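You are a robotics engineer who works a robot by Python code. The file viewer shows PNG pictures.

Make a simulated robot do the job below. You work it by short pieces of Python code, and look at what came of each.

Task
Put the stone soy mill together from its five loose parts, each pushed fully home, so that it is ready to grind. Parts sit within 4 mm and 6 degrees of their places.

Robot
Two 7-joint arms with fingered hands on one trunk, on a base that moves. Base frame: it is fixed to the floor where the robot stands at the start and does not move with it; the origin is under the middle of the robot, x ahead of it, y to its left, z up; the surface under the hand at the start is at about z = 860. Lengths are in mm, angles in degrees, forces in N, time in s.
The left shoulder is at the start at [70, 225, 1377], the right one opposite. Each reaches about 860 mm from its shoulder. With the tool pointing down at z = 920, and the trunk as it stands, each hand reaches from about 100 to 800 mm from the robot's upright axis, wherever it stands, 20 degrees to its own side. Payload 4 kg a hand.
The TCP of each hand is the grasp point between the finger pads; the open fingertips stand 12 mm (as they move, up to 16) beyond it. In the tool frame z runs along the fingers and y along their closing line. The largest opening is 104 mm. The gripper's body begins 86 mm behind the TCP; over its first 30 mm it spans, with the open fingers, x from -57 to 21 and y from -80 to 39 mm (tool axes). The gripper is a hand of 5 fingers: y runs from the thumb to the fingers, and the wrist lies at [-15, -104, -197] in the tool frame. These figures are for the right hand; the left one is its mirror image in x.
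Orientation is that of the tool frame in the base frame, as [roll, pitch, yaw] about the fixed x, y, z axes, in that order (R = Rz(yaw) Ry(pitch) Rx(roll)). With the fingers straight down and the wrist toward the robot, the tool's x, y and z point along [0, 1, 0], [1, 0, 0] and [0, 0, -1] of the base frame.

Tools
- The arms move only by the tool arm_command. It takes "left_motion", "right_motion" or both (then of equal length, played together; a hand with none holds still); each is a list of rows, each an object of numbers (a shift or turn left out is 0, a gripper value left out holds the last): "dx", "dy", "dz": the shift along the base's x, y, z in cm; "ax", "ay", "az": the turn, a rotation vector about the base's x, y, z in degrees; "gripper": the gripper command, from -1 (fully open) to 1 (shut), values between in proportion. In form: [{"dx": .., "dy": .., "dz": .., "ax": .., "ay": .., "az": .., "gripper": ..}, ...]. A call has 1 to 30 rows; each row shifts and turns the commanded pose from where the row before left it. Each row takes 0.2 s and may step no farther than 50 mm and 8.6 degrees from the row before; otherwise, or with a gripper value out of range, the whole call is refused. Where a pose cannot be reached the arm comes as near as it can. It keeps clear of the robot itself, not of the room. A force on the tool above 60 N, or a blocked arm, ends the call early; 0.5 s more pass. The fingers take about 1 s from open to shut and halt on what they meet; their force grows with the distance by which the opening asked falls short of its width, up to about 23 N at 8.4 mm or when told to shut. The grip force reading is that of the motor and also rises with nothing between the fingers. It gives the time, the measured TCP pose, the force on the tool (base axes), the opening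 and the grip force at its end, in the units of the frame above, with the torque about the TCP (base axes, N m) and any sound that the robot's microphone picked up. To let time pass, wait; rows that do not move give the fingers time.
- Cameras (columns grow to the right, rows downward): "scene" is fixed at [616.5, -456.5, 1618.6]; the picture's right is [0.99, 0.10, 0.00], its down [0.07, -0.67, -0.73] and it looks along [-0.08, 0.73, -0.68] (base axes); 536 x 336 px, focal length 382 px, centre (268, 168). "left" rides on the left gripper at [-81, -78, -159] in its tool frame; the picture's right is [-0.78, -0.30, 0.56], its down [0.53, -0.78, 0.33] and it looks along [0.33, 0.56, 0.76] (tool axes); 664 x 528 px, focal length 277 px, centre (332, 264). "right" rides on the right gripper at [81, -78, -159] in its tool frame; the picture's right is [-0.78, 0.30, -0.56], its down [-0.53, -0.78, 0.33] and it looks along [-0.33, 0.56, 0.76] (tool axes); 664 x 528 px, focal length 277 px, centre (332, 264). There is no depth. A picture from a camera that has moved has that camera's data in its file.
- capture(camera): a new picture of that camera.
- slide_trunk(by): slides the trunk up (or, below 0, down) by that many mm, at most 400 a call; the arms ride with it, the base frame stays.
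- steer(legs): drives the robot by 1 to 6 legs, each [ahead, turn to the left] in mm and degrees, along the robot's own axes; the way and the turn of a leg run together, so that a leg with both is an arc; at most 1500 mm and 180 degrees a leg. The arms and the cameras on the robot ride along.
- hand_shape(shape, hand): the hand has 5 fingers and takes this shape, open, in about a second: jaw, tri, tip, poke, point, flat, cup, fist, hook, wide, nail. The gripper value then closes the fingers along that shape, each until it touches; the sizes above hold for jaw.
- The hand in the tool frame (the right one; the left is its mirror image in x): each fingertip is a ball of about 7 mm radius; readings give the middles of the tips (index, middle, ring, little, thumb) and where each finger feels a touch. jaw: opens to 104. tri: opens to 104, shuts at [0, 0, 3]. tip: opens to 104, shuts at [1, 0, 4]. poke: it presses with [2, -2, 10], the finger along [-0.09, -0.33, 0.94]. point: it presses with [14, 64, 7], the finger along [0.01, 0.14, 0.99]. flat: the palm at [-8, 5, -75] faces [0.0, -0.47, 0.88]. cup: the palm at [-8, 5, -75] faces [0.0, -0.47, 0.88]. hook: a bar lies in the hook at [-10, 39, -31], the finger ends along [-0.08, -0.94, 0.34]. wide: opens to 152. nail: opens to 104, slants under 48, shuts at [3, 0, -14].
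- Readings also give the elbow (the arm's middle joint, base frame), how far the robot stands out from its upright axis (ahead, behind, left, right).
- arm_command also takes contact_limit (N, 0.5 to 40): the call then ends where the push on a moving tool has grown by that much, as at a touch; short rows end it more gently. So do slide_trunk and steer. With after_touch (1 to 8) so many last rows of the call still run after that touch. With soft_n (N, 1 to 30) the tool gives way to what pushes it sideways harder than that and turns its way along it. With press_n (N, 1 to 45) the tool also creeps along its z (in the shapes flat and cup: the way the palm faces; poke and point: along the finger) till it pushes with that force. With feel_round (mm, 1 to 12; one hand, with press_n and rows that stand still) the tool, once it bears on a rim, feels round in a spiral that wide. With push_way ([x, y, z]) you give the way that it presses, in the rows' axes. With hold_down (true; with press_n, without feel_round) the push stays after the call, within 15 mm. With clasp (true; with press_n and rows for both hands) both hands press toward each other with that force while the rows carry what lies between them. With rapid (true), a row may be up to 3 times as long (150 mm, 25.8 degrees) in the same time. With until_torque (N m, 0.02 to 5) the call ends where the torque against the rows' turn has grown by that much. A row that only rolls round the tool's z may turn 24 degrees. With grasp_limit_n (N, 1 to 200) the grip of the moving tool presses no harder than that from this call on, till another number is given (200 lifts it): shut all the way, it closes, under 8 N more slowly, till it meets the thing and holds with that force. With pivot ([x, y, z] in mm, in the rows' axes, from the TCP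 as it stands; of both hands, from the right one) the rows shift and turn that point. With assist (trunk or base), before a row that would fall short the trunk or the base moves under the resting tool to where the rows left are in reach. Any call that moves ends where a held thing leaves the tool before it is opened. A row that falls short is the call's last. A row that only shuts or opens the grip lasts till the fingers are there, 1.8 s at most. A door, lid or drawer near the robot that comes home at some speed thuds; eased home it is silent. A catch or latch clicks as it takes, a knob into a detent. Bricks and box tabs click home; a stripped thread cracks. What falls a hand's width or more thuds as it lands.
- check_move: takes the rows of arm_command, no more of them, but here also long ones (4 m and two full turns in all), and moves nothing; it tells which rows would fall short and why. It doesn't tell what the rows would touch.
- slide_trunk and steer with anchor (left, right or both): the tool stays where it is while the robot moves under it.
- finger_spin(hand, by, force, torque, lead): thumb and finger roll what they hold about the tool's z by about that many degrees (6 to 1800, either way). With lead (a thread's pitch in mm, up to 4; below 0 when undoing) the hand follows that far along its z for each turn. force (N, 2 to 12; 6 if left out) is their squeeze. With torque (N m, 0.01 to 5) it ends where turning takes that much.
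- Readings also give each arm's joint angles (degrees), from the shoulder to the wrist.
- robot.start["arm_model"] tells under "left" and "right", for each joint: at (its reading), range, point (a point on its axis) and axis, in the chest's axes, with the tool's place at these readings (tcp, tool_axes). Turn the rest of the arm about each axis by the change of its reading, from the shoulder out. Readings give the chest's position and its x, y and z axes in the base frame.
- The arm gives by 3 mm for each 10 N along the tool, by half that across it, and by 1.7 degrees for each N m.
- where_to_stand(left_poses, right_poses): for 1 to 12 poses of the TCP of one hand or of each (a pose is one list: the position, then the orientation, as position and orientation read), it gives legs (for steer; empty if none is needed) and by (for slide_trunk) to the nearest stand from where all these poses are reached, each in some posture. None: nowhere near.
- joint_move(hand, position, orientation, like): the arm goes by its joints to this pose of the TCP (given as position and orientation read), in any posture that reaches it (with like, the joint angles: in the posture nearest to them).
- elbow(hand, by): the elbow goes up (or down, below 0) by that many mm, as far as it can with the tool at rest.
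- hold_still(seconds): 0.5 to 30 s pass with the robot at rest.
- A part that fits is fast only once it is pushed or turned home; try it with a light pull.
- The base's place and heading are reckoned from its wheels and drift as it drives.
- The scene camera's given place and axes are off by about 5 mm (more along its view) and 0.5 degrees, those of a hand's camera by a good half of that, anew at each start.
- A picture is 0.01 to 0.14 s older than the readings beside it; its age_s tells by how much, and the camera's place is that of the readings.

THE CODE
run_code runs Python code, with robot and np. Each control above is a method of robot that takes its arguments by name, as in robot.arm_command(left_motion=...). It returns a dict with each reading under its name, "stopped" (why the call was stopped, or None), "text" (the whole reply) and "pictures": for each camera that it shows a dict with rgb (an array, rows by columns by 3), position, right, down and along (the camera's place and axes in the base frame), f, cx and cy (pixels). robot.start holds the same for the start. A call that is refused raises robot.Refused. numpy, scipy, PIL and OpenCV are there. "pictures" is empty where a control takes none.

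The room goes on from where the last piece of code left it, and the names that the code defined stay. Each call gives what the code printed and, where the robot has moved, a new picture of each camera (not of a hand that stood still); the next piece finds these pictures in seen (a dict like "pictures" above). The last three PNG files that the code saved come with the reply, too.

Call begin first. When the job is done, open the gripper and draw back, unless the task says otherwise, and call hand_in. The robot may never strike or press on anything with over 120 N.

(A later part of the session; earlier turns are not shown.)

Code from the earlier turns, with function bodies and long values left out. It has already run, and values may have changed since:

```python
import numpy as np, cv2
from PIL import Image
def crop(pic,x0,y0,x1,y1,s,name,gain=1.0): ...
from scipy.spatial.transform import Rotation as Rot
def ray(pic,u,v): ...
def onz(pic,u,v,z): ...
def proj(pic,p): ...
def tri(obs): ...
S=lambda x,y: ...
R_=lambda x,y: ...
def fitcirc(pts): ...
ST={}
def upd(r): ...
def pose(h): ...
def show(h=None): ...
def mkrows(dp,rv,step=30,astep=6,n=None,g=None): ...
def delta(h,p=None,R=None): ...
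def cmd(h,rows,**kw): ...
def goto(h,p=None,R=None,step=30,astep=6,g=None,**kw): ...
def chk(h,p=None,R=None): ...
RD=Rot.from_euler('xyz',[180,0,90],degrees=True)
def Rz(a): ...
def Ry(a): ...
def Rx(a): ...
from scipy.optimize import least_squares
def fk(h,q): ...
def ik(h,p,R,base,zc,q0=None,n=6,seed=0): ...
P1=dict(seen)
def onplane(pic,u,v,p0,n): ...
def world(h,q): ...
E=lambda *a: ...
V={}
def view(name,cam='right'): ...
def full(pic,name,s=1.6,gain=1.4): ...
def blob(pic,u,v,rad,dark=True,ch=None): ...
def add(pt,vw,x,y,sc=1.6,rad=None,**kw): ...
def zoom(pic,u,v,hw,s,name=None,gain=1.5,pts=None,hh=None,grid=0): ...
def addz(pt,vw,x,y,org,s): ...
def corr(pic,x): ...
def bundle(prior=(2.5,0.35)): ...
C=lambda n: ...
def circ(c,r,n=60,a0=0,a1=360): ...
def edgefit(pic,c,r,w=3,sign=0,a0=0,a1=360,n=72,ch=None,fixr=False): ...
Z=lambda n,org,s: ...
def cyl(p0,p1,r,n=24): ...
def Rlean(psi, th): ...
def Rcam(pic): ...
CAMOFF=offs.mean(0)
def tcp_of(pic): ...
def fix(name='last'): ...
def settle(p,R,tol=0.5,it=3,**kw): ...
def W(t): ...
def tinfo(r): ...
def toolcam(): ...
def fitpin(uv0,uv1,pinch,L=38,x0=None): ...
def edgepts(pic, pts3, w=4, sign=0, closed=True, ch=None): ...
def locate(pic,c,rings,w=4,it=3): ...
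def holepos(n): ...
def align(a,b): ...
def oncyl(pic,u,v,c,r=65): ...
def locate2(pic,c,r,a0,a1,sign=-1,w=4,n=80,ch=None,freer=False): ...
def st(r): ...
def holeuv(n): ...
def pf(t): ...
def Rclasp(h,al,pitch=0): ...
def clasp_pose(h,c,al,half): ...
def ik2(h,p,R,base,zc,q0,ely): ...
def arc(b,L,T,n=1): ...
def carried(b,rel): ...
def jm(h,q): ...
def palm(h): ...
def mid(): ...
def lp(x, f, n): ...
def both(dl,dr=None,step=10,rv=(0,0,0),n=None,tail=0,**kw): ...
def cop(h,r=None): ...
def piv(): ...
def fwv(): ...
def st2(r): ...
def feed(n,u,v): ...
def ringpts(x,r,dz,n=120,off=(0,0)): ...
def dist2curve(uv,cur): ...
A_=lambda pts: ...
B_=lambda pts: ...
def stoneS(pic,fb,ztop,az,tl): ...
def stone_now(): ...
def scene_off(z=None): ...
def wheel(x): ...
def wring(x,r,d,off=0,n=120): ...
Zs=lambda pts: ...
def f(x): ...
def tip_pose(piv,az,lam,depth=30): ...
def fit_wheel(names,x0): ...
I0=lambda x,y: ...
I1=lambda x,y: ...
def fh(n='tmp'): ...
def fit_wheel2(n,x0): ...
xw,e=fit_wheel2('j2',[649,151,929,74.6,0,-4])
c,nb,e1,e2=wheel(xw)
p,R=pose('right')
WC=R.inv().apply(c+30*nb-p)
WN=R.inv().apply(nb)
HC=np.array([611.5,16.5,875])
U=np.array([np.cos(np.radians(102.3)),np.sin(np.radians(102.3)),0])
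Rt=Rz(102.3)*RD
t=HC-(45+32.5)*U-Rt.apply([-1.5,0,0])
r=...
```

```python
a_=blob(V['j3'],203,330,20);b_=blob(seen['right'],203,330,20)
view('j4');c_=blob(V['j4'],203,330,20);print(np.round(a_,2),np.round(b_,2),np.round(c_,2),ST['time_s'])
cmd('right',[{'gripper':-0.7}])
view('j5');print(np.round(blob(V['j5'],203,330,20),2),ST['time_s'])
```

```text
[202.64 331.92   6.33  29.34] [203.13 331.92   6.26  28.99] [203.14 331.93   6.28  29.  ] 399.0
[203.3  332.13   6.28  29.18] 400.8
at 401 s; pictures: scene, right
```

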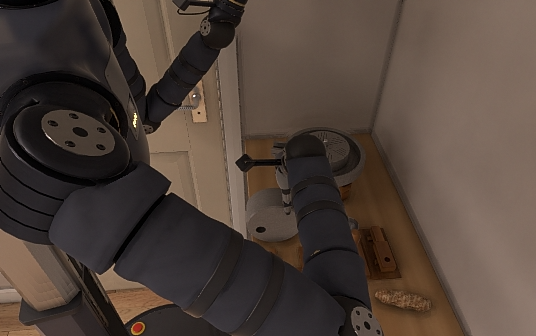

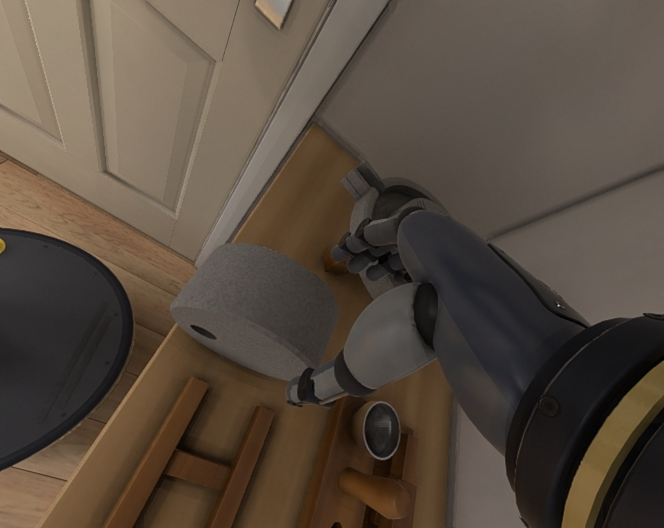

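```python
cmd('right',mkrows([0,0,25],[0,0,0],10));fix('j6')
u,v=proj(C('j6'),[535,85,912])
xw,e=fit_wheel2('j5',[567,94,924,102,0,-28]);print(xw.round(1),e)
xw6,e=fit_wheel2('j6',xw);print(xw6.round(1),e)
ims=[np.array(zoom(V[n],265,310,110,4,gain=1.6,pts=proj(C(n),np.r_[wring(x,65,2.1),wring(x,65,59),wring(x,11.7,0,35,20)]))) for n,x in [('j5',xw),('j6',xw6)]]
Image.fromarray(np.hstack(ims)).save('a.png')
```

```text
[570.3  97.3 924.7  99.6  -1.5 809.6] 0.31800480503172046
[569.2  94.5 924.6  99.6  -1.4 809.6] 0.20207591237310746
at 402 s; pictures: scene, right, a.png
```

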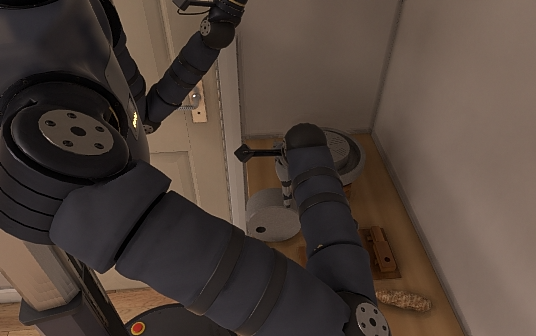

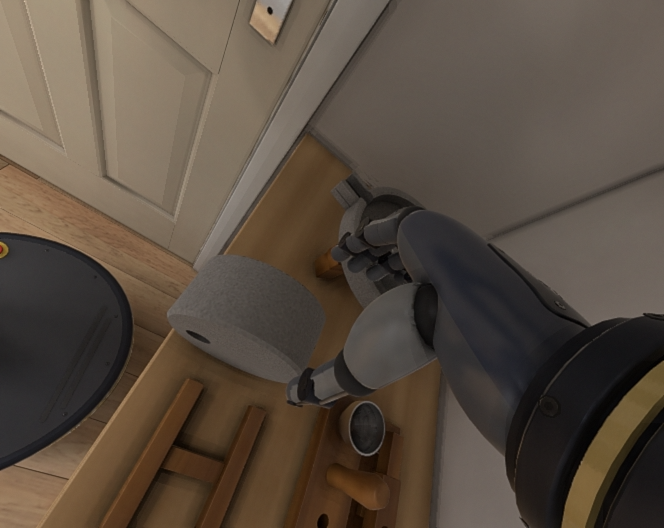

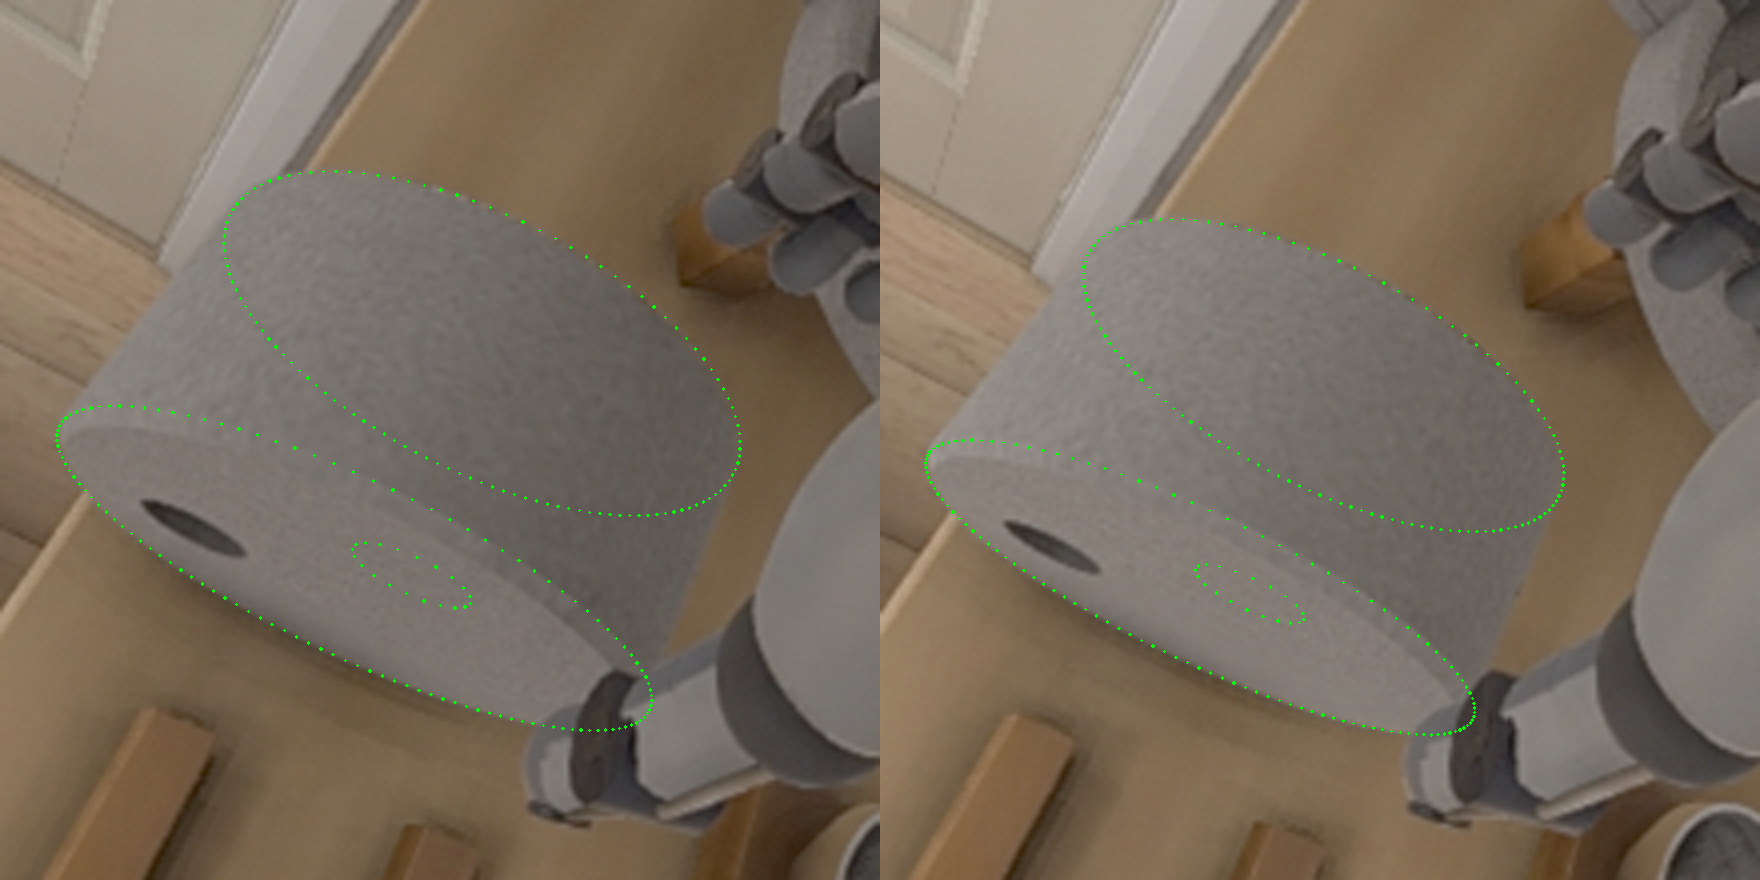

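```python
Rw=Rz(99.6)*RD
Tw=np.array([564.7,125.5,948.])-Rw.apply([-2,1,0])
goto('right',Tw+[0,0,65],Rw,step=10)
r=goto('right',Tw,Rw,step=3,contact_limit=3);show('right');tinfo(r)
r=cmd('right',[{'gripper':1}]+[{}]*5,grasp_limit_n=200);st(r);print(r['right_fingertips'])
fix('j7');zoom(V['j7'],300,360,160,2.8,'a.png',gain=1.6)
```

```text
right [564.9, 124.1, 946.8] [179.8, 0.0, -170.3] F [-0.1, -0.7, 0.2] T [-0.01, 0.03, 0.01] gap 88.9 gf 0.0 J [46.3, 32.1, -84.2, 111.6, 46.7, -49.7, 4.4]
t 407.6 stopped None
touch None tips [[6.0, 50.9, 4.1], [-10.8, 51.4, 5.1], [0.1, -51.6, 3.1]] gap 88.9 gf 0.0 mF None stop None
410.6 [564.3, 125.9, 945.9] [179.9, -0.2, -169.9] [-0.25, 1.41, 0.0] [-0.06, 0.07, 0.21] 49.9 22.8 [[6.0, 29.6, 3.7], [-10.9, 30.3, 3.9], [-26.9, 28.7, 0.2], [-43.0, 29.5, -13.2], [-0.5, -30.4, 2.9]] None
[[5.8, 34.5, 4.2], [-10.6, 34.4, 4.1], [-27.8, 35.1, -0.2], [-43.2, 34.2, -12.9], [0.2, -34.9, 3.5]]
a.png origin 140 200 scale 2.8
at 411 s; pictures: scene, right, a.png
```

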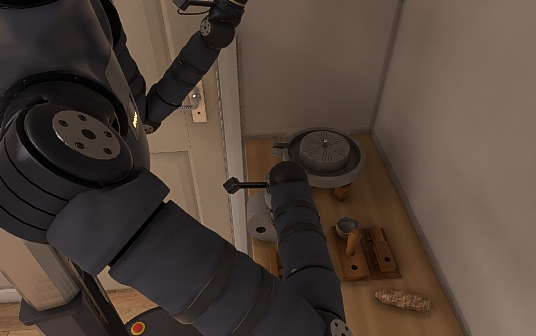

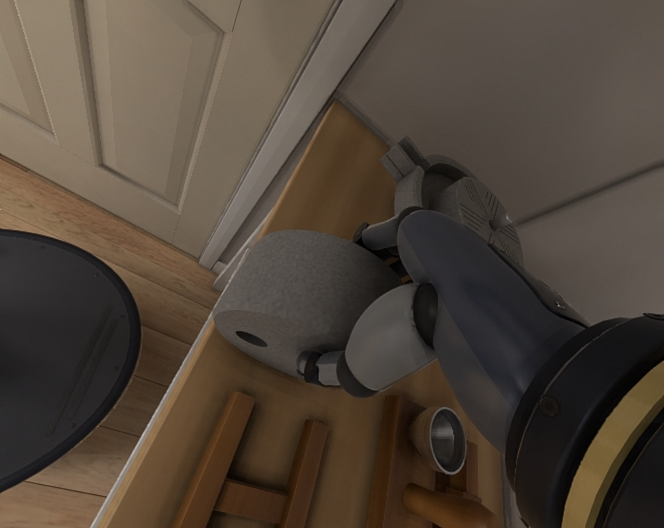

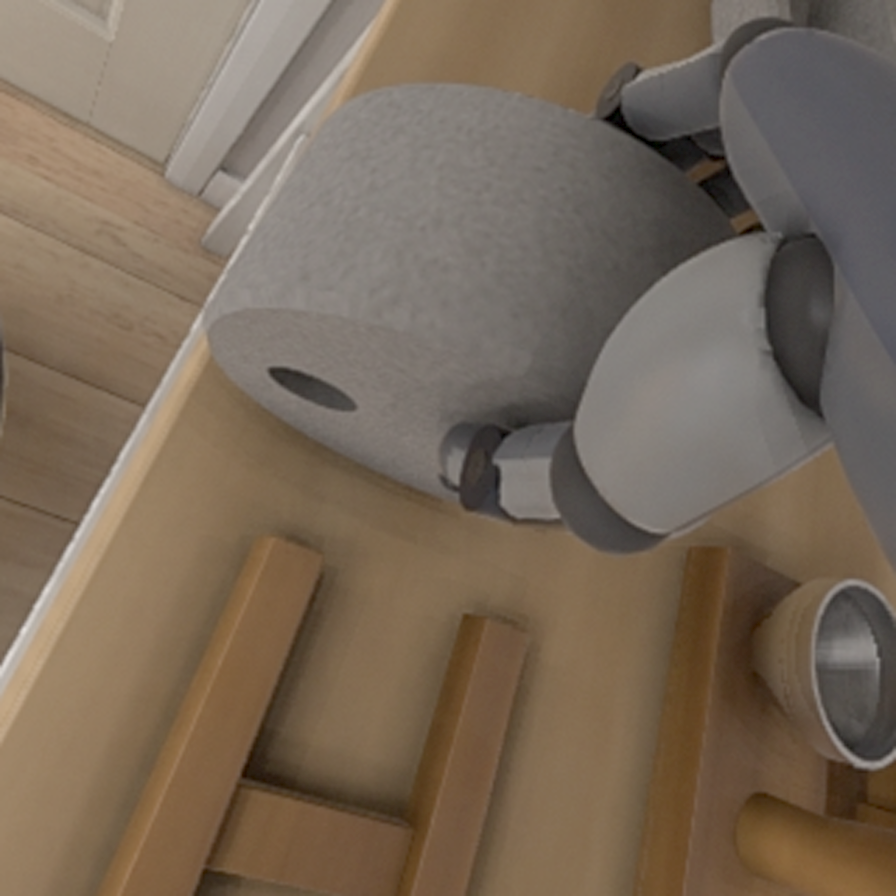

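```python
def fh(n='tmp'):
    fix(n);return np.round(blob(V[n],251,339,24),1)
print(fh())
for i in range(4):
    r=cmd('right',mkrows([0,0,2.5],[0,0,0],1.25)+[{}]*2);st(r)
    if r['stopped']:break
print(fh())
if not r['stopped']:
    t=HC+97*U-Rt.apply([-2,0,0]);t[2]=pose('right')[0][2]
    r=goto('right',t,Rt,step=2.5,astep=0.5);st(r);print(fh())
    r=upd(robot.hold_still(seconds=1.5));st(r);print(fh())
```

```text
[251.4 338.9   8.9  34.4]
411.6 [566.4, 124.7, 946.8] [180.0, -0.2, -170.2] [-0.08, 3.11, -4.69] [0.0, 0.09, 0.06] 49.9 22.4 [[6.3, 29.7, 3.5], [-11.2, 30.1, 3.5], [-27.4, 29.2, -0.4], [-42.9, 28.9, -12.1], [0.5, -30.2, 4.0]] None
412.5 [566.5, 124.4, 947.0] [180.0, -0.2, -170.3] [-0.09, 4.04, -6.7] [0.03, 0.04, 0.0] 49.3 22.5 [[4.3, 29.4, 3.6], [-10.6, 30.5, 5.1], [-28.6, 29.4, -0.5], [-43.1, 28.9, -12.1], [1.5, -29.3, 2.3]] None
413.4 [563.7, 123.2, 947.8] [180.0, -0.3, -170.5] [0.2, 2.55, -13.06] [-0.01, 0.04, -0.04] 48.3 23.2 [[5.4, 30.3, 3.9], [-10.4, 28.6, 3.3], [-26.6, 28.6, 0.1], [-42.4, 27.8, -12.0], [1.1, -30.1, 2.6]] None
414.3 [563.4, 125.3, 949.6] [179.8, -0.2, -170.2] [-0.24, -0.28, -19.15] [-0.02, -0.01, -0.03] 48.0 23.3 [[5.8, 29.3, 4.5], [-10.9, 27.9, 3.5], [-28.2, 27.7, 0.0], [-41.7, 26.9, -12.2], [1.6, -30.5, 3.5]] None
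[249.3 337.4   9.3  34.1]
417.1 [589.4, 109.9, 958.1] [179.8, -0.1, -167.9] None [-0.01, 0.06, -0.05] 48.4 22.8 [[6.4, 30.3, 4.0], [-10.7, 28.6, 3.9], [-27.6, 28.4, -0.1], [-41.9, 26.0, -12.2], [2.1, -29.8, 2.6]] None
[241.7 334.3   9.3  33.7]
418.6 [589.3, 109.8, 958.2] [179.8, -0.1, -167.9] [-1.2, 2.14, -12.36] [0.04, 0.05, -0.03] 48.4 22.6 [[6.2, 29.8, 4.2], [-10.6, 28.9, 3.8], [-27.9, 27.4, 0.4], [-41.7, 26.0, -11.5], [2.3, -30.4, 2.9]] None
[242.  334.2   9.2  33.6]
at 419 s; pictures: scene, right
```

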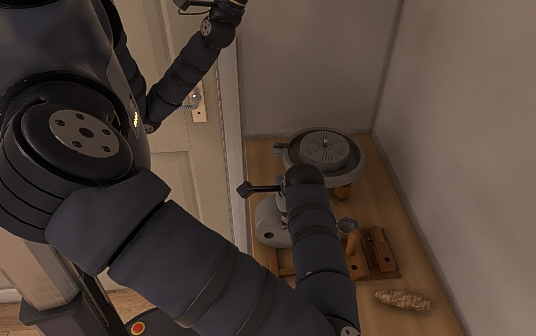

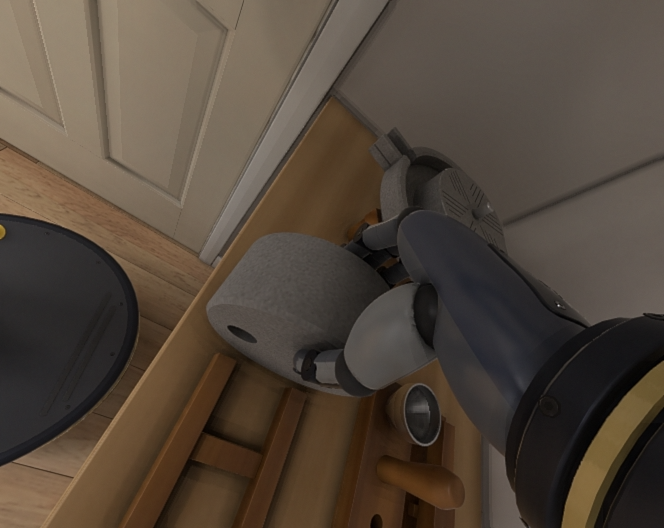

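```python
print('foil',[onz(P1['right'],u,v,860).round() for u,v in [(273,181),(245,274),(363,311)]])
def fz(r): return r['right_mean force']
r=cmd('right',mkrows([0,0,-2],[0,0,0],2)+[{}]*3);st(r)
for i in range(5):
    dz=float(np.clip((fz(r)[2]+8)/2.5,-2,1))
    r=cmd('right',mkrows(-20*U+[0,0,dz],[0,0,0],2.5)+[{}]*3);st(r);print(fh(),((pose('right')[0]-HC)@U).round(1))
    if r['stopped'] or abs(fz(r)[1])>14:break
```

```text
foil [array([ 837., -104.,  860.]), array([ 626., -150.,  860.]), array([ 690., -403.,  860.])]
419.4 [589.7, 110.0, 958.0] [179.8, 0.0, -167.9] [-1.45, 2.35, -10.89] [-0.02, 0.05, -0.06] 48.4 22.4 [[5.5, 30.0, 3.8], [-10.9, 29.0, 3.9], [-27.3, 27.7, -0.5], [-41.5, 26.1, -11.3], [1.8, -29.6, 3.0]] None
421.9 [594.6, 92.1, 958.1] [179.8, 0.2, -167.8] [-1.27, 3.57, -8.78] [0.04, 0.03, -0.02] 48.5 22.4 [[6.1, 29.7, 4.5], [-10.3, 29.1, 3.9], [-26.9, 27.9, 0.1], [-41.2, 27.5, -12.1], [2.3, -30.3, 2.8]] None
[243.1 335.6   9.   33.5] 78.4
424.4 [598.1, 71.7, 958.8] [179.5, 0.3, -167.7] [-1.36, 4.42, -7.56] [0.1, 0.01, 0.03] 48.6 23.9 [[5.9, 31.1, 3.6], [-10.7, 29.1, 3.2], [-27.3, 27.8, 0.1], [-42.5, 26.1, -12.5], [2.0, -30.8, 3.1]] None
[243.7 335.    8.9  33.4] 58.5
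426.9 [604.2, 53.1, 959.7] [179.4, 0.4, -167.7] [-0.38, 4.49, -7.57] [0.15, 0.03, 0.03] 48.6 22.7 [[6.4, 30.5, 4.2], [-11.3, 28.2, 3.5], [-27.2, 28.4, 0.0], [-42.4, 26.0, -12.0], [1.9, -30.0, 3.0]] None
[243.3 333.5   8.8  33.1] 38.2
429.4 [609.6, 34.7, 960.2] [179.3, 0.4, -167.7] [-1.03, 5.07, -6.52] [0.13, 0.02, -0.02] 48.6 23.6 [[5.8, 30.2, 4.0], [-10.6, 29.0, 4.1], [-26.9, 26.9, -0.1], [-42.2, 25.5, -12.8], [1.9, -30.1, 3.2]] None
[243.  333.2   8.6  33.1] 17.7
431.9 [613.8, 13.6, 960.4] [179.5, 0.3, -167.8] [-0.56, 4.6, -7.35] [0.11, 0.04, -0.02] 48.4 23.1 [[7.2, 29.9, 3.8], [-11.1, 28.5, 3.8], [-27.8, 27.2, 0.7], [-42.7, 26.2, -12.9], [2.4, -30.1, 2.8]] None
[243.1 333.4   8.5  32.9] -2.7
at 432 s; pictures: scene, right
```

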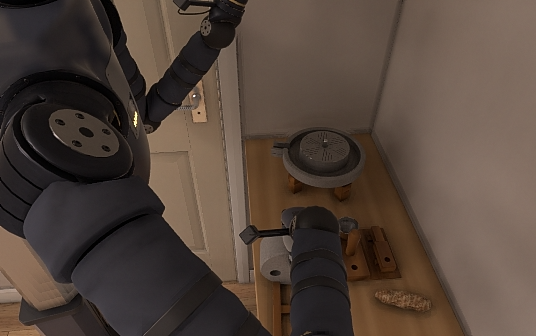

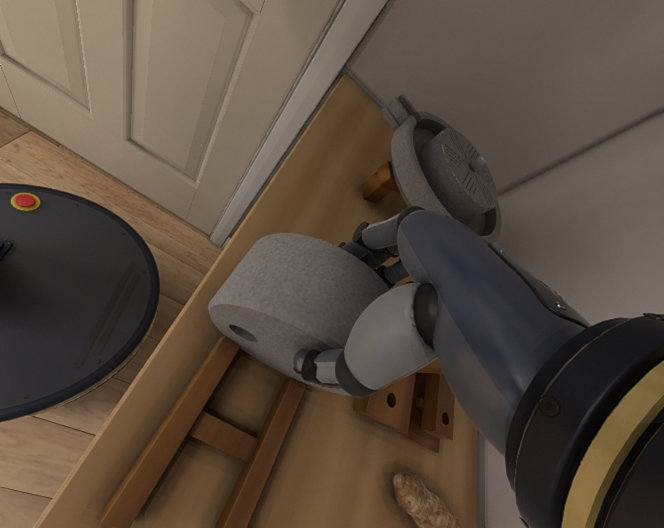

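```python
r=cmd('right',mkrows(4*U+[0,0,-3],[0,0,0],1.5)+[{}]*3);st(r)
r=cmd('right',[{'gripper':-0.3},{},{}]);st(r)
cmd('right',mkrows([0,0,969-pose('right')[0][2]],[0,0,0],4))
r=cmd('right',[{'gripper':1}]+[{}]*4);st(r)
fix('j8');p0,R0=pose('right');print(p0,R0.as_euler('xyz',degrees=True))
ty=np.mean([t[1] for t in r['right_touch'][:2] if t])
PIV=p0+R0.apply([0,ty,0]);PIV[2]=860;print(PIV,(PIV-HC)@U)
AX=np.cross([0,0,1],U)
def tp(l): Rr=Rot.from_rotvec(AX*np.radians(l));return PIV+Rr.apply(p0-PIV),Rr*R0
rows=[];pp=p0
for l in range(5,71,5):
    q,_=tp(l);rows+=mkrows(q-pp,AX*5,n=1);pp=q
print(robot.check_move(right_motion=rows)['text'])
for l in [45,60,70]:
    q,R=tp(l);print(l,q.round(),[(nm,(q+R.apply(t)).round().tolist()) for nm,t in [('pip',[0,62,-40]),('mcp',[-40,60,-80]),('cam',CAMOFF),('wrist',[-15,-104,-197])]])
```

```text
433.6 [610.6, 16.1, 959.0] [-179.9, 0.3, -167.8] [0.68, 2.5, -1.48] [-0.24, 0.01, -0.01] 48.5 23.4 [[6.5, 31.6, 4.0], [-10.5, 28.8, 4.5], [-28.0, 28.7, 0.9], [-43.5, 26.1, -12.5], [1.1, -30.1, 3.1]] None
436.4 [611.3, 14.8, 959.3] [-179.6, 0.0, -167.8] [0.03, 0.25, -3.34] [0.0, 0.04, -0.04] 69.0 0.0 None None
438.9 [611.0, 14.8, 961.1] [179.9, -0.1, -167.6] [-0.11, 0.77, -0.1] [0.02, -0.02, 0.13] 51.0 22.9 [[5.8, 32.3, 3.7], [-10.2, 29.9, 4.0], [-27.4, 28.3, 0.6], None, [0.3, -29.3, 3.0]] None
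[610.98  15.52 961.67] [ 1.7995e+02  9.0000e-02 -1.6756e+02]
[604.28048847  45.8898174  860.        ] 30.253166350531796
every row is in reach
right fingertips at the last pose, as now bent (base frame): [[578.0, 135.0, 888.0], [595.0, 138.0, 889.0], [610.0, 145.0, 891.0], [622.0, 161.0, 890.0], [589.0, 113.0, 954.0]]
45 [594.  95. 954.] [('pip', [578.0, 165.0, 938.0]), ('mcp', [611.0, 200.0, 968.0]), ('cam', [502.0, 133.0, 1123.0]), ('wrist', [594.0, 162.0, 1167.0])]
60 [589. 117. 938.] [('pip', [575.0, 181.0, 904.0]), ('mcp', [607.0, 222.0, 926.0]), ('cam', [488.0, 196.0, 1086.0]), ('wrist', [578.0, 236.0, 1126.0])]
70 [586. 129. 924.] [('pip', [574.0, 186.0, 879.0]), ('mcp', [605.0, 231.0, 895.0]), ('cam', [480.0, 232.0, 1053.0]), ('wrist', [569.0, 278.0, 1089.0])]
at 439 s; pictures: scene
```

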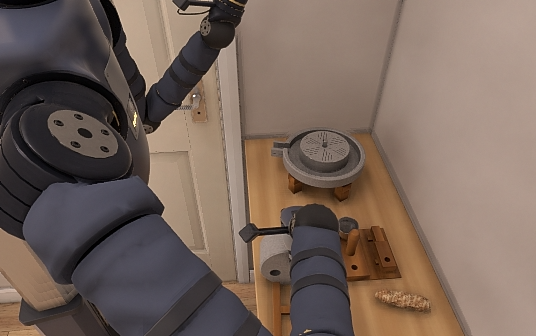

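```python
r=cmd('right',[{'gripper':-0.3},{},{}])
cmd('right',mkrows([0,0,8],[0,0,0],4))
r=cmd('right',[{'gripper':1}]+[{}]*4);st(r)
fix('j8');p0,R0=pose('right');ty=np.mean([t[1] for t in r['right_touch'][:2] if t])
PIV=p0+R0.apply([0,ty-0.7,0]);PIV[2]=860;print(p0,PIV)
lam=0;corr_=np.zeros(3)
def tipstep(dl=5):
    global lam,r
    F=np.array(r['right_mean force']);l=np.radians(lam)
    want=-np.clip(19.2*(65*np.sin(l)-30*np.cos(l))/max(30,107*np.sin(l)-30*np.cos(l)),3,10)
    rad=np.sin(l)*U+np.cos(l)*np.array([0,0,1.])
    e=np.clip((F-np.array([0,0,want]))@rad/2.5,-2.5,2.0)
    q0,_=tp(lam);q1,_=tp(lam+dl)
    r=cmd('right',mkrows(q1-q0+e*rad,AX*dl,n=3)+[{}]*3);lam+=dl
    F=np.array(r.get('right_mean force',[0,0,0]))
    print(lam,'dev',(pose('right')[0]-tp(lam)[0]).round(1),'Fu,Fz,Fax',round(F@U,1),round(F[2],1),round(F@AX,1),'T',round(np.array(r['right_ft_torque'])@AX,2),r['right_finger_gap'],r['right_finger_force'],[t for t in r.get('right_touch',[])][::4],r['stopped'])
for i in range(6):
    tipstep()
    if r['stopped']:break
print(fh('j9'))
```

```text
443.2 [610.5, 14.2, 967.9] [179.9, 0.0, -167.6] [0.26, 1.17, -0.14] [-0.04, 0.0, 0.03] 50.7 23.2 [[7.3, 31.6, 4.3], [-10.3, 30.2, 4.0], [-27.0, 29.3, -0.3], [-39.9, 28.5, -8.6], [0.2, -29.1, 2.4]] None
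[609.15  15.8  968.19] [602.69583563  45.30222893 860.        ]
5 dev [ 2.3 -2.5 -0.8] Fu,Fz,Fax -2.6 -3.4 -0.9 T -0.11 48.9 23.0 [[6.4, 31.0, 3.8], [1.0, -29.9, 2.1]] None
10 dev [ 1.9 -3.7  0. ] Fu,Fz,Fax -2.4 -3.6 -0.9 T -0.08 49.0 23.0 [[6.5, 31.2, 4.2], [0.3, -29.9, 2.2]] None
15 dev [ 1.7 -3.4  0.7] Fu,Fz,Fax -1.9 -4.8 -0.7 T -0.02 49.0 23.3 [[7.4, 30.9, 4.4], [-0.3, -30.8, 2.9]] None
20 dev [ 2.4 -2.7  1.6] Fu,Fz,Fax -1.3 -2.8 -0.8 T -0.03 49.0 23.3 [[7.4, 30.7, 4.0], [0.5, -30.1, 2.4]] None
25 dev [ 1.9 -2.   0.2] Fu,Fz,Fax 0.2 -1.1 -0.9 T -0.07 49.0 23.0 [[5.9, 31.4, 3.7], [0.3, -29.8, 2.5]] None
30 dev [ 1.4 -1.5 -0.1] Fu,Fz,Fax 0.7 -0.6 -0.7 T -0.06 49.0 22.7 [[5.5, 31.5, 3.5], [-1.0, -30.5, 3.0]] None
[240.3 336.6   9.   33.4]
at 451 s; pictures: scene, right
```

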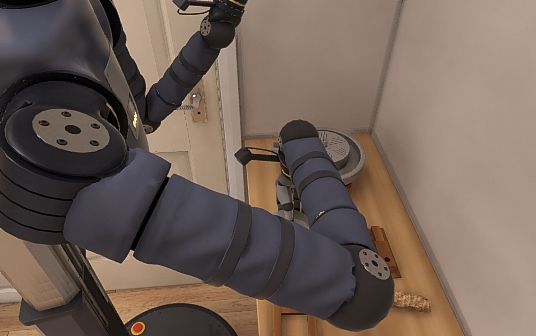

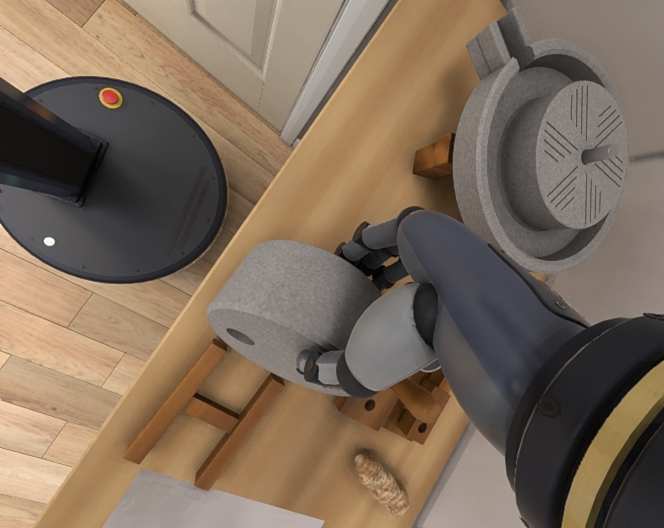

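```python
for i in range(7):
    tipstep()
    if r['stopped']:break
print(fh('j10'));show('right');print(ST['right_elbow'],[W(t).round() for t in ST['right_fingertips']])
```

```text
35 dev [ 1.6 -1.   1.3] Fu,Fz,Fax 0.9 -4.8 -0.8 T -0.01 49.0 23.1 [[6.3, 31.0, 4.3], [0.6, -29.0, 3.3]] None
40 dev [ 2.5 -0.8  1.6] Fu,Fz,Fax -0.9 -7.7 -0.2 T 0.03 48.9 23.2 [[6.1, 31.9, 3.7], [0.7, -29.3, 3.4]] None
45 dev [ 2.  -0.6  3.2] Fu,Fz,Fax -0.4 -9.6 -0.3 T 0.01 48.9 22.8 [[5.8, 31.9, 4.3], [-0.3, -28.9, 2.7]] None
50 dev [ 2.3 -0.3  1.9] Fu,Fz,Fax 0.1 -10.2 -0.5 T -0.01 48.9 23.2 [[6.3, 32.1, 4.5], [0.3, -27.7, 3.1]] None
55 dev [2.9 0.2 1.3] Fu,Fz,Fax -1.0 -10.8 -0.3 T -0.01 49.0 22.9 [[6.0, 32.2, 4.1], [0.1, -28.0, 2.7]] None
60 dev [ 1.2 -0.4  1.1] Fu,Fz,Fax 1.5 -8.8 -0.7 T -0.07 49.2 23.5 [[5.4, 32.9, 3.6], [0.2, -28.7, 3.0]] None
65 dev [ 1.2 -0.   3.3] Fu,Fz,Fax 0.5 -9.9 -0.4 T 0.01 49.3 22.5 [[5.5, 33.2, 4.4], [0.8, -28.4, 3.0]] None
[241.9 336.1   8.6  31.5]
right [585.28, 129.02, 936.36] [-115.11, 0.01, -167.5] F [0.3, 0.5, -10.8] T [-0.02, 0.05, 0.06] gap 49.3 gf 22.5 J [59.5, -11.8, -98.3, 58.8, 63.4, -101.9, -1.8]
t 460.5 stopped None
[605.5, -31.3, 1210.4] [array([577., 139., 901.]), array([593., 142., 902.]), array([610., 150., 906.]), array([622., 162., 913.]), array([589., 113., 965.])]
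at 461 s; pictures: scene, right
```

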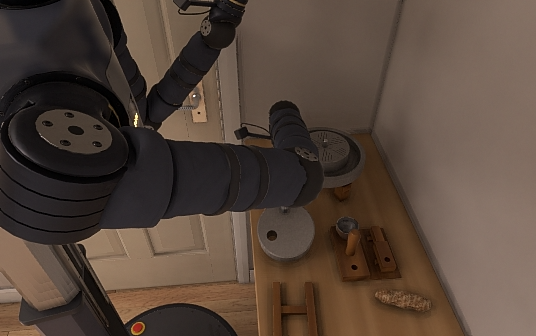

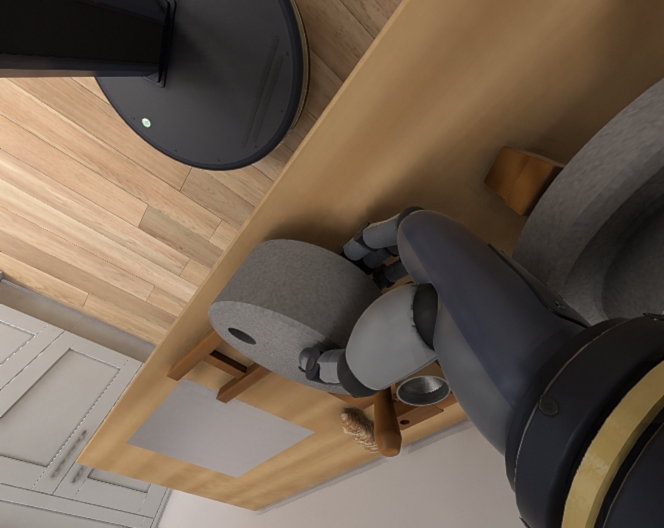

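```python
def info(r):
    F=np.array(r.get('right_mean force',r['right_contact_force']));tips=[W(t) for t in r['right_fingertips'][:3]]
    print('Fu,Fz',round(F@U,1),round(F[2],1),'tips s,z',[(round((t-HC)@U),round(t[2])) for t in tips],'touch',[(round((W(t)-HC)@U),round(W(t)[2])) if t else None for t in r.get('right_touch',[])],r['right_finger_gap'],r['stopped'])
r=cmd('right',mkrows(-25*U,[0,0,0],2.5)+[{}]*3);info(r)
for gs in [[0.0,-0.1,-0.2,-0.3],[-0.4,-0.5,-0.6],[-0.7,-0.8,-0.9]]:
    r=cmd('right',[{'gripper':g} for g in gs]+[{}]*3);info(r)
fix('j11')
```

```text
Fu,Fz 4.8 -7.3 tips s,z [(106, 901), (105, 901), (109, 905)] touch [(104, 904), (104, 906), (106, 909), (114, 914), (79, 960)] 49.4 None
Fu,Fz 2.7 -8.1 tips s,z [(108, 893), (108, 894), (111, 897)] touch [(126, 907), (107, 901), (109, 901), None, None] 72.1 None
Fu,Fz 4.0 -7.4 tips s,z [(114, 884), (112, 890), (116, 891)] touch [(129, 902), None, None, None, None] 85.9 None
Fu,Fz 3.5 -7.1 tips s,z [(118, 880), (115, 884), (118, 884)] touch [(130, 899), None, None, None, None] 97.9 None
at 471 s; pictures: scene, right
```

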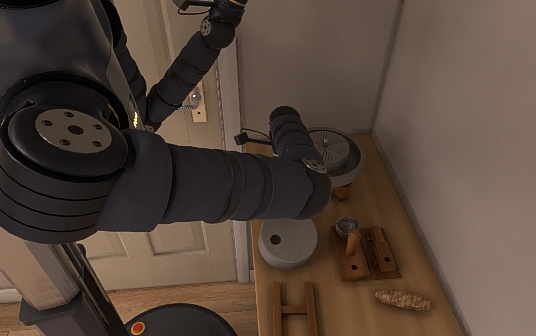

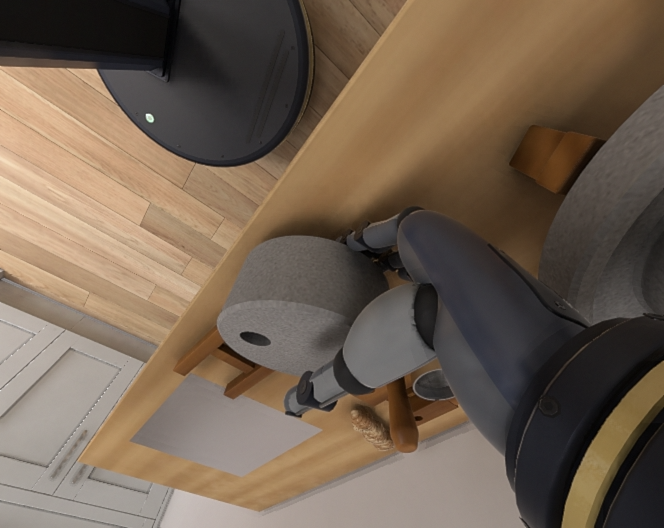

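```python
r=robot.hold_still(seconds=0.5)
print(r['text'])
```

```text
time_s: 471.1
left_position: [533.4, 314.1, 1482.9]
left_orientation: [45.6, 28.3, 42.8]
left_contact_force: [-0.1, -0.6, 0.0]
left_mean force: [0.04, -0.28, 0.13]
left_ft_torque: [-0.02, 0.03, 0.02]
left_finger_gap: 16.0
left_finger_force: 0.1
left_shape: cup
left_fingertips: [[-15.2, 71.9, -4.3], [8.7, 79.9, 2.0], [34.8, 72.8, -5.1], [58.3, 54.4, -20.1], [-53.9, 40.2, -35.6]]
left_joint angles: [5.0, 17.2, -3.1, 140.1, 74.0, 17.1, 7.8]
left_elbow: [212.7, 293.0, 1059.3]
right_position: [588.3, 108.8, 935.6]
right_orientation: [-115.2, -0.1, -167.5]
right_contact_force: [-1.4, 3.6, -7.8]
right_mean force: [-1.11, 3.42, -7.16]
right_ft_torque: [-0.13, -0.02, -0.01]
right_finger_gap: 97.8
right_finger_force: 0.0
right_shape: jaw
right_fingertips: [[6.1, 58.1, 2.7], [-10.5, 55.7, 3.1], [-27.5, 56.9, 0.6], [-42.7, 55.7, -18.6], [0.4, -57.0, 1.7]]
right_touch: [[5.6, 45.2, -15.5], -, -, -, -]
right_joint angles: [59.2, -7.7, -98.0, 64.8, 63.1, -102.4, -0.1]
right_elbow: [622.2, -50.7, 1206.5]
trunk travel left (down, up): [-867.0, 73.0]
robot x, y, heading: [237.8, -47.7, 24.4]
stands out: [472.0, 270.0, 385.0, 308.0]
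chest position: [238.7, -45.1, 1373.2]
chest axes: [[0.9115, 0.4112, -0.0007], [-0.4112, 0.9115, -0.0008], [0.0003, 0.001, 1.0]]
at 471 s; pictures: scene
```

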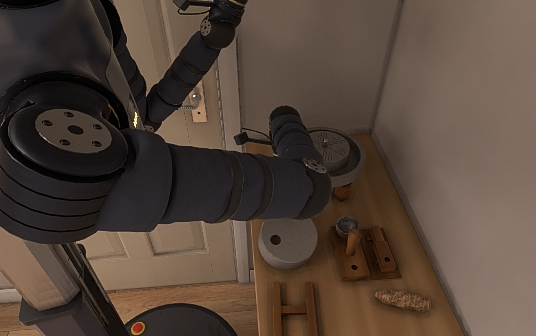

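```python
print(U,HC)
info(r)
for i in range(3):
    r=cmd('right',mkrows(U*3+np.array([0,0,-3.]),[0,0,0],n=2)+[{}]*2);info(r)
view('a');zoom(V['a'],332,264,332,1,'a.png',hh=264)
```

```text
[-0.21303039  0.97704557  0.        ] [611.5  16.5 875. ]
Fu,Fz 3.6 -7.2 tips s,z [(118, 880), (117, 882), (119, 882)] touch [(129, 900), None, None, None, None] 97.8 None
Fu,Fz 3.3 -6.8 tips s,z [(116, 876), (114, 879), (117, 879)] touch [(126, 895), None, None, None, None] 97.6 None
Fu,Fz 2.5 -8.2 tips s,z [(119, 875), (117, 878), (120, 878)] touch [(129, 892), None, None, None, None] 97.6 None
Fu,Fz 3.0 -7.6 tips s,z [(120, 873), (120, 873), (122, 873)] touch [(127, 890), None, None, None, None] 97.0 None
a.png origin 0 0 scale 1
at 474 s; pictures: scene, right, a.png
```

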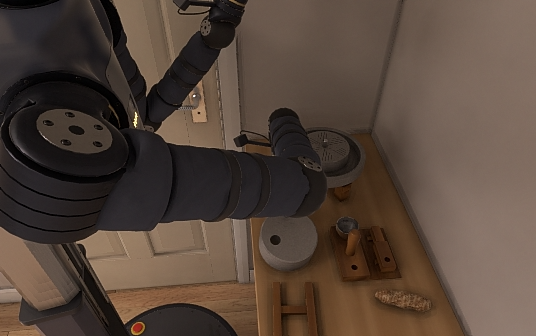

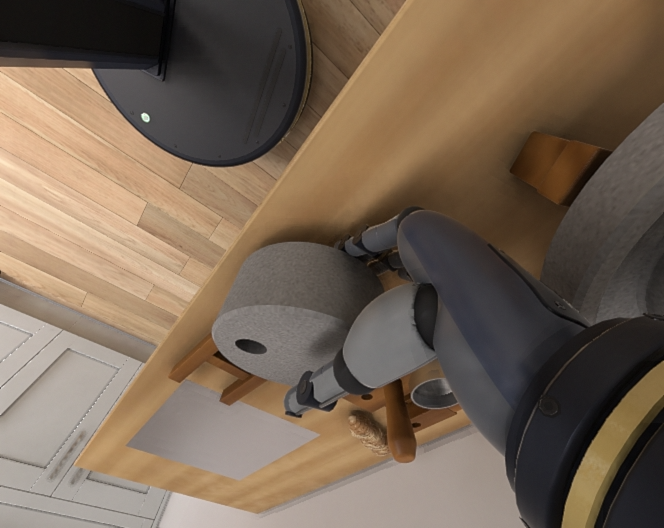

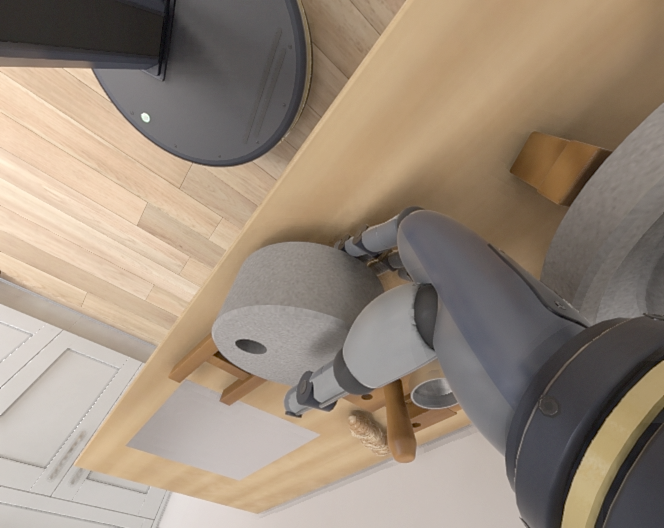

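```python
for i in range(5):
    r=cmd('right',mkrows(U*3+np.array([0,0,-1.2 if i<2 else 0]),[0,0,0],n=2)+[{}]*2);info(r)
view('a');zoom(V['a'],332,264,332,1,'a.png',hh=264)
```

```text
Fu,Fz 1.9 -8.9 tips s,z [(126, 869), (123, 871), (126, 873)] touch [(129, 879), (123, 877), (126, 879), None, None] 95.3 None
Fu,Fz 1.5 -9.2 tips s,z [(126, 869), (124, 871), (128, 872)] touch [(128, 878), (125, 877), (126, 877), None, None] 94.7 None
Fu,Fz 1.7 -9.0 tips s,z [(129, 871), (128, 871), (132, 872)] touch [(130, 878), (127, 878), (129, 876), None, None] 94.2 None
Fu,Fz 0.8 -8.8 tips s,z [(131, 872), (131, 870), (135, 872)] touch [(128, 875), (130, 876), None, None, None] 96.0 None
Fu,Fz 2.5 -1.5 tips s,z [(132, 880), (136, 873), (140, 874)] touch [(126, 880), None, None, None, None] 94.4 None
a.png origin 0 0 scale 1
at 480 s; pictures: scene, right, a.png
```

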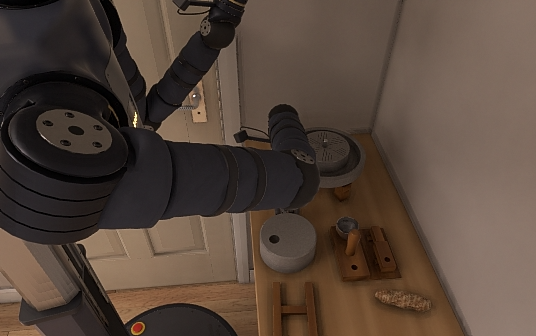

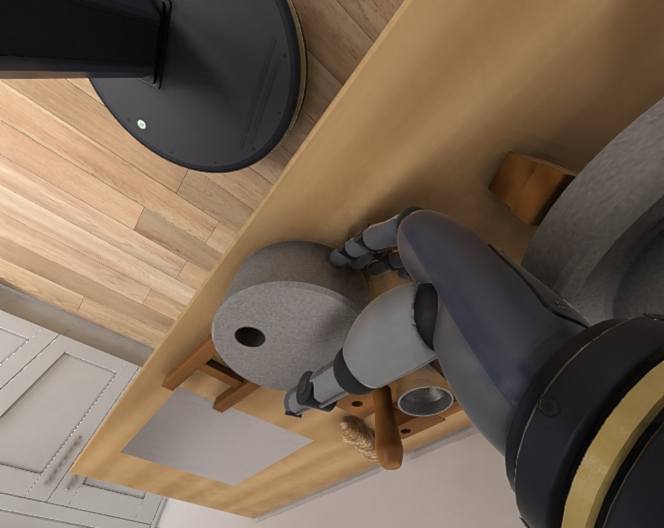

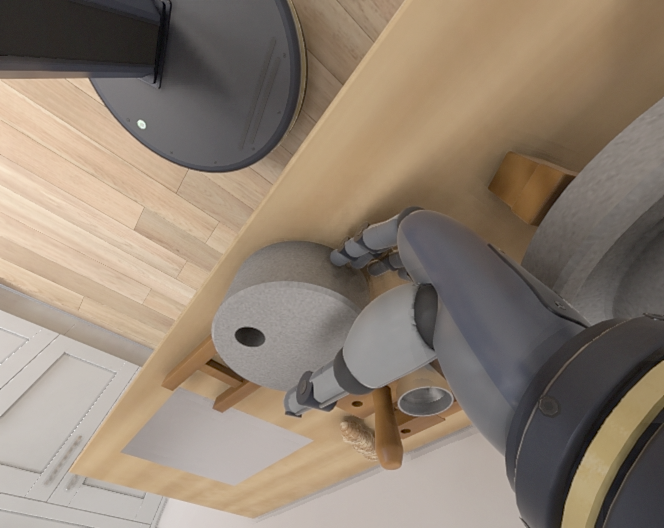

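```python
r=cmd('right',mkrows(U*9+np.array([0,0,5.]),[0,0,0],n=2)+[{}]*2);info(r)
r=cmd('right',mkrows(U*3+np.array([0,0,30.]),[0,0,0],n=3)+[{}]*2);info(r)
print(pose('right')[0],r['right_joint angles'])
r=cmd('right',mkrows(np.array([0,0,60.]),[0,0,0],n=4)+[{}]*2);info(r)
print(pose('right')[0],r['right_joint angles'],r['chest position'])
```

```text
Fu,Fz 0.2 0.0 tips s,z [(145, 878), (144, 877), (148, 878)] touch [] 94.7 None
Fu,Fz -0.0 0.6 tips s,z [(146, 908), (146, 907), (150, 908)] touch [] 96.2 None
[582.4 138.6 959.8] [60.7, -12.7, -95.8, 59.9, 63.3, -104.9, -1.2]
Fu,Fz 0.1 0.2 tips s,z [(147, 968), (147, 968), (151, 969)] touch [] 96.2 None
[ 581.7  139.4 1020.3] [65.9, -10.7, -92.1, 68.1, 67.8, -111.4, 2.4] [238.4, -46.1, 1373.3]
at 483 s; pictures: scene, right
```

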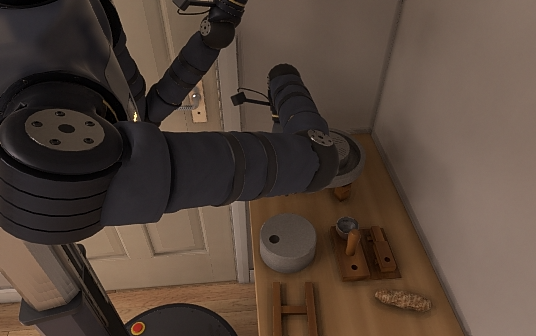

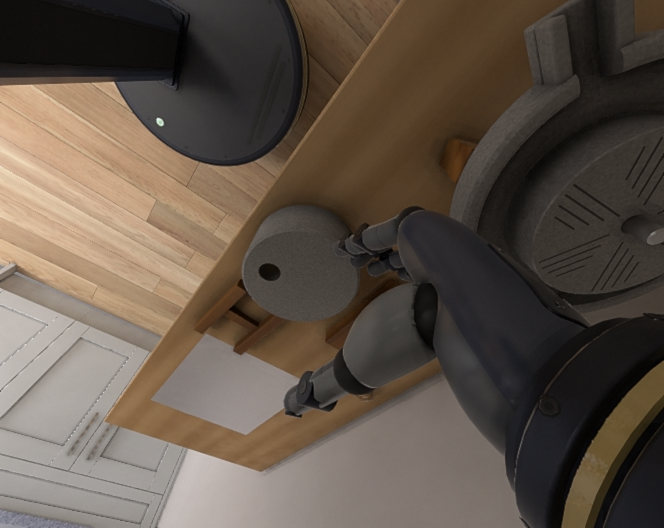

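```python
view('m0');pic=C('m0')
c=np.array([597,83,920.])
print(proj(pic,c))
p,R=pose('right')
r=goto('right',p+[0,0,35],None)
p,R=pose('right')
Rn=Rz(102.5)*RD
print(delta('right',None,Rn))
r=goto('right',[590,100,1060],Rn,step=15,astep=6);print(r['right_joint angles'],r['right_position'],r['right_orientation'])
view('m1');full(V['m1'],'a.png')
```

```text
[302.13146779 276.4681039 ]
(array([0., 0., 0.]), array([6.30637201e+01, 1.44617735e+01, 4.75644703e-02]))
[59.6, 38.7, -78.8, 122.4, 64.3, -58.7, 2.3] [590.8, 100.2, 1059.1] [-179.6, -0.1, -167.4]
at 487 s; pictures: scene, right, a.png
```

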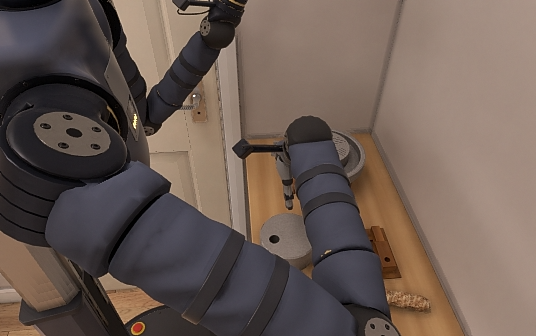

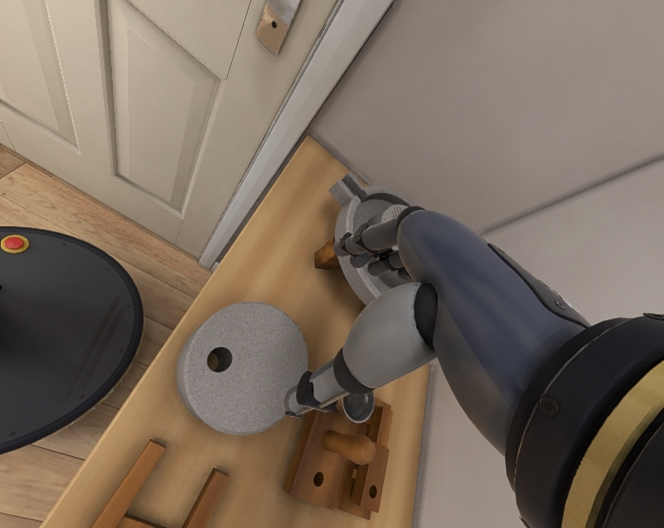

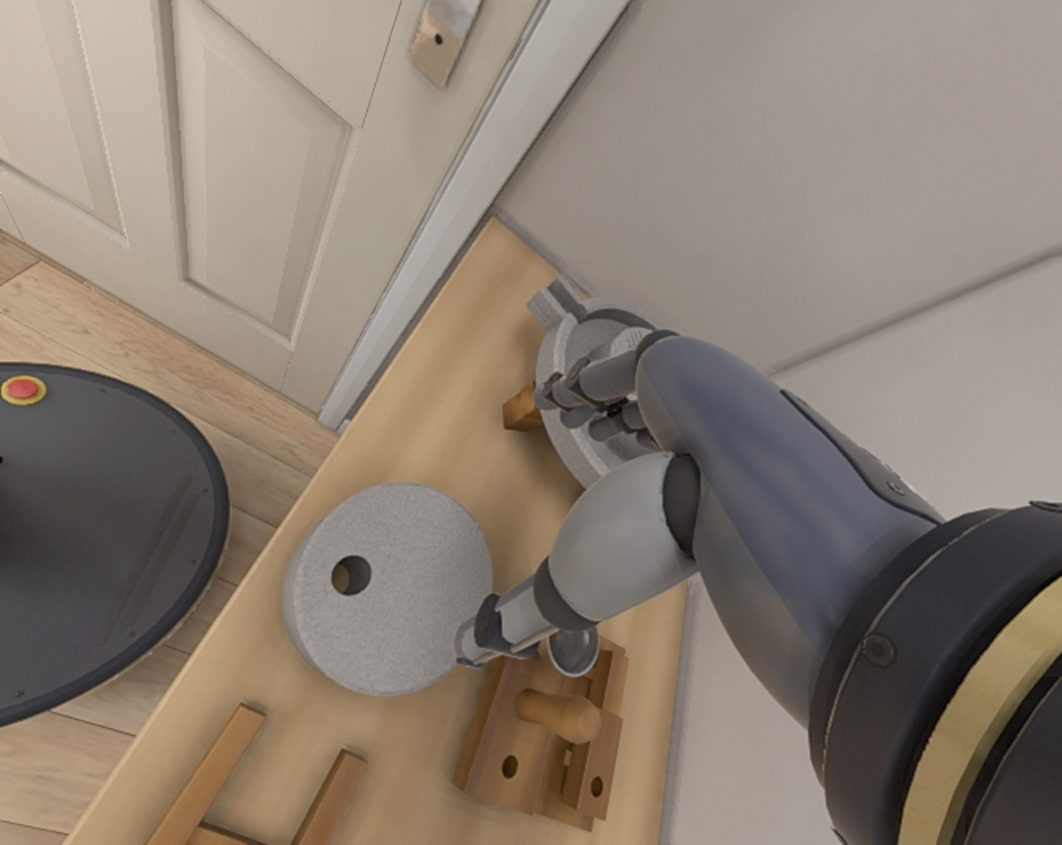

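```python
pic=C('m1')
print(onz(pic,219.5,359.5,920))
c0=onz(pic,244,366,920);print(c0)
x,res,pts=edgefit(pic,c0,63,w=6,ch=[-1,0,1.2]);print(x,res)
sc=np.array([x[0],x[1],920.])
zoom(pic,244,366,100,5,'a.png',pts=proj(pic,np.r_[circ(sc,62),circ(sc-[0,0,60],65),circ(sc-[0,0,3],65)]))
for n,uv in dict(b1a=(152,440),b1b=(166,446),b2a=(214,468),b2b=(229,474)).items(): print(n,onz(pic,*uv,875).round(1))
print('handle top',onz(pic,361,450,954.8),'funnel',onz(pic,358,405,918),'pinhole',onz(pic,318.5,479.5,879.5),'armhole',onz(pic,373.5,492,890))
```

```text
[571.84743889  60.40572541 920.        ]
[595.05111063  69.63386132 920.        ]
[595.45  75.21  63.07] 1.16
a.png origin 144 266 scale 5
b1a [578.1 -19.1 875. ]
b1b [591.8 -17.  875. ]
b2a [643.3 -10.4 875. ]
b2b [660.1  -7.6 875. ]
handle top [736.54204804  70.57167842 954.8       ] funnel [737.86783084 116.46114306 918.        ] pinhole [755.62234143  34.19388683 879.5       ] armhole [827.75974061  57.49010211 890.        ]
at 487 s; pictures: a.png
```

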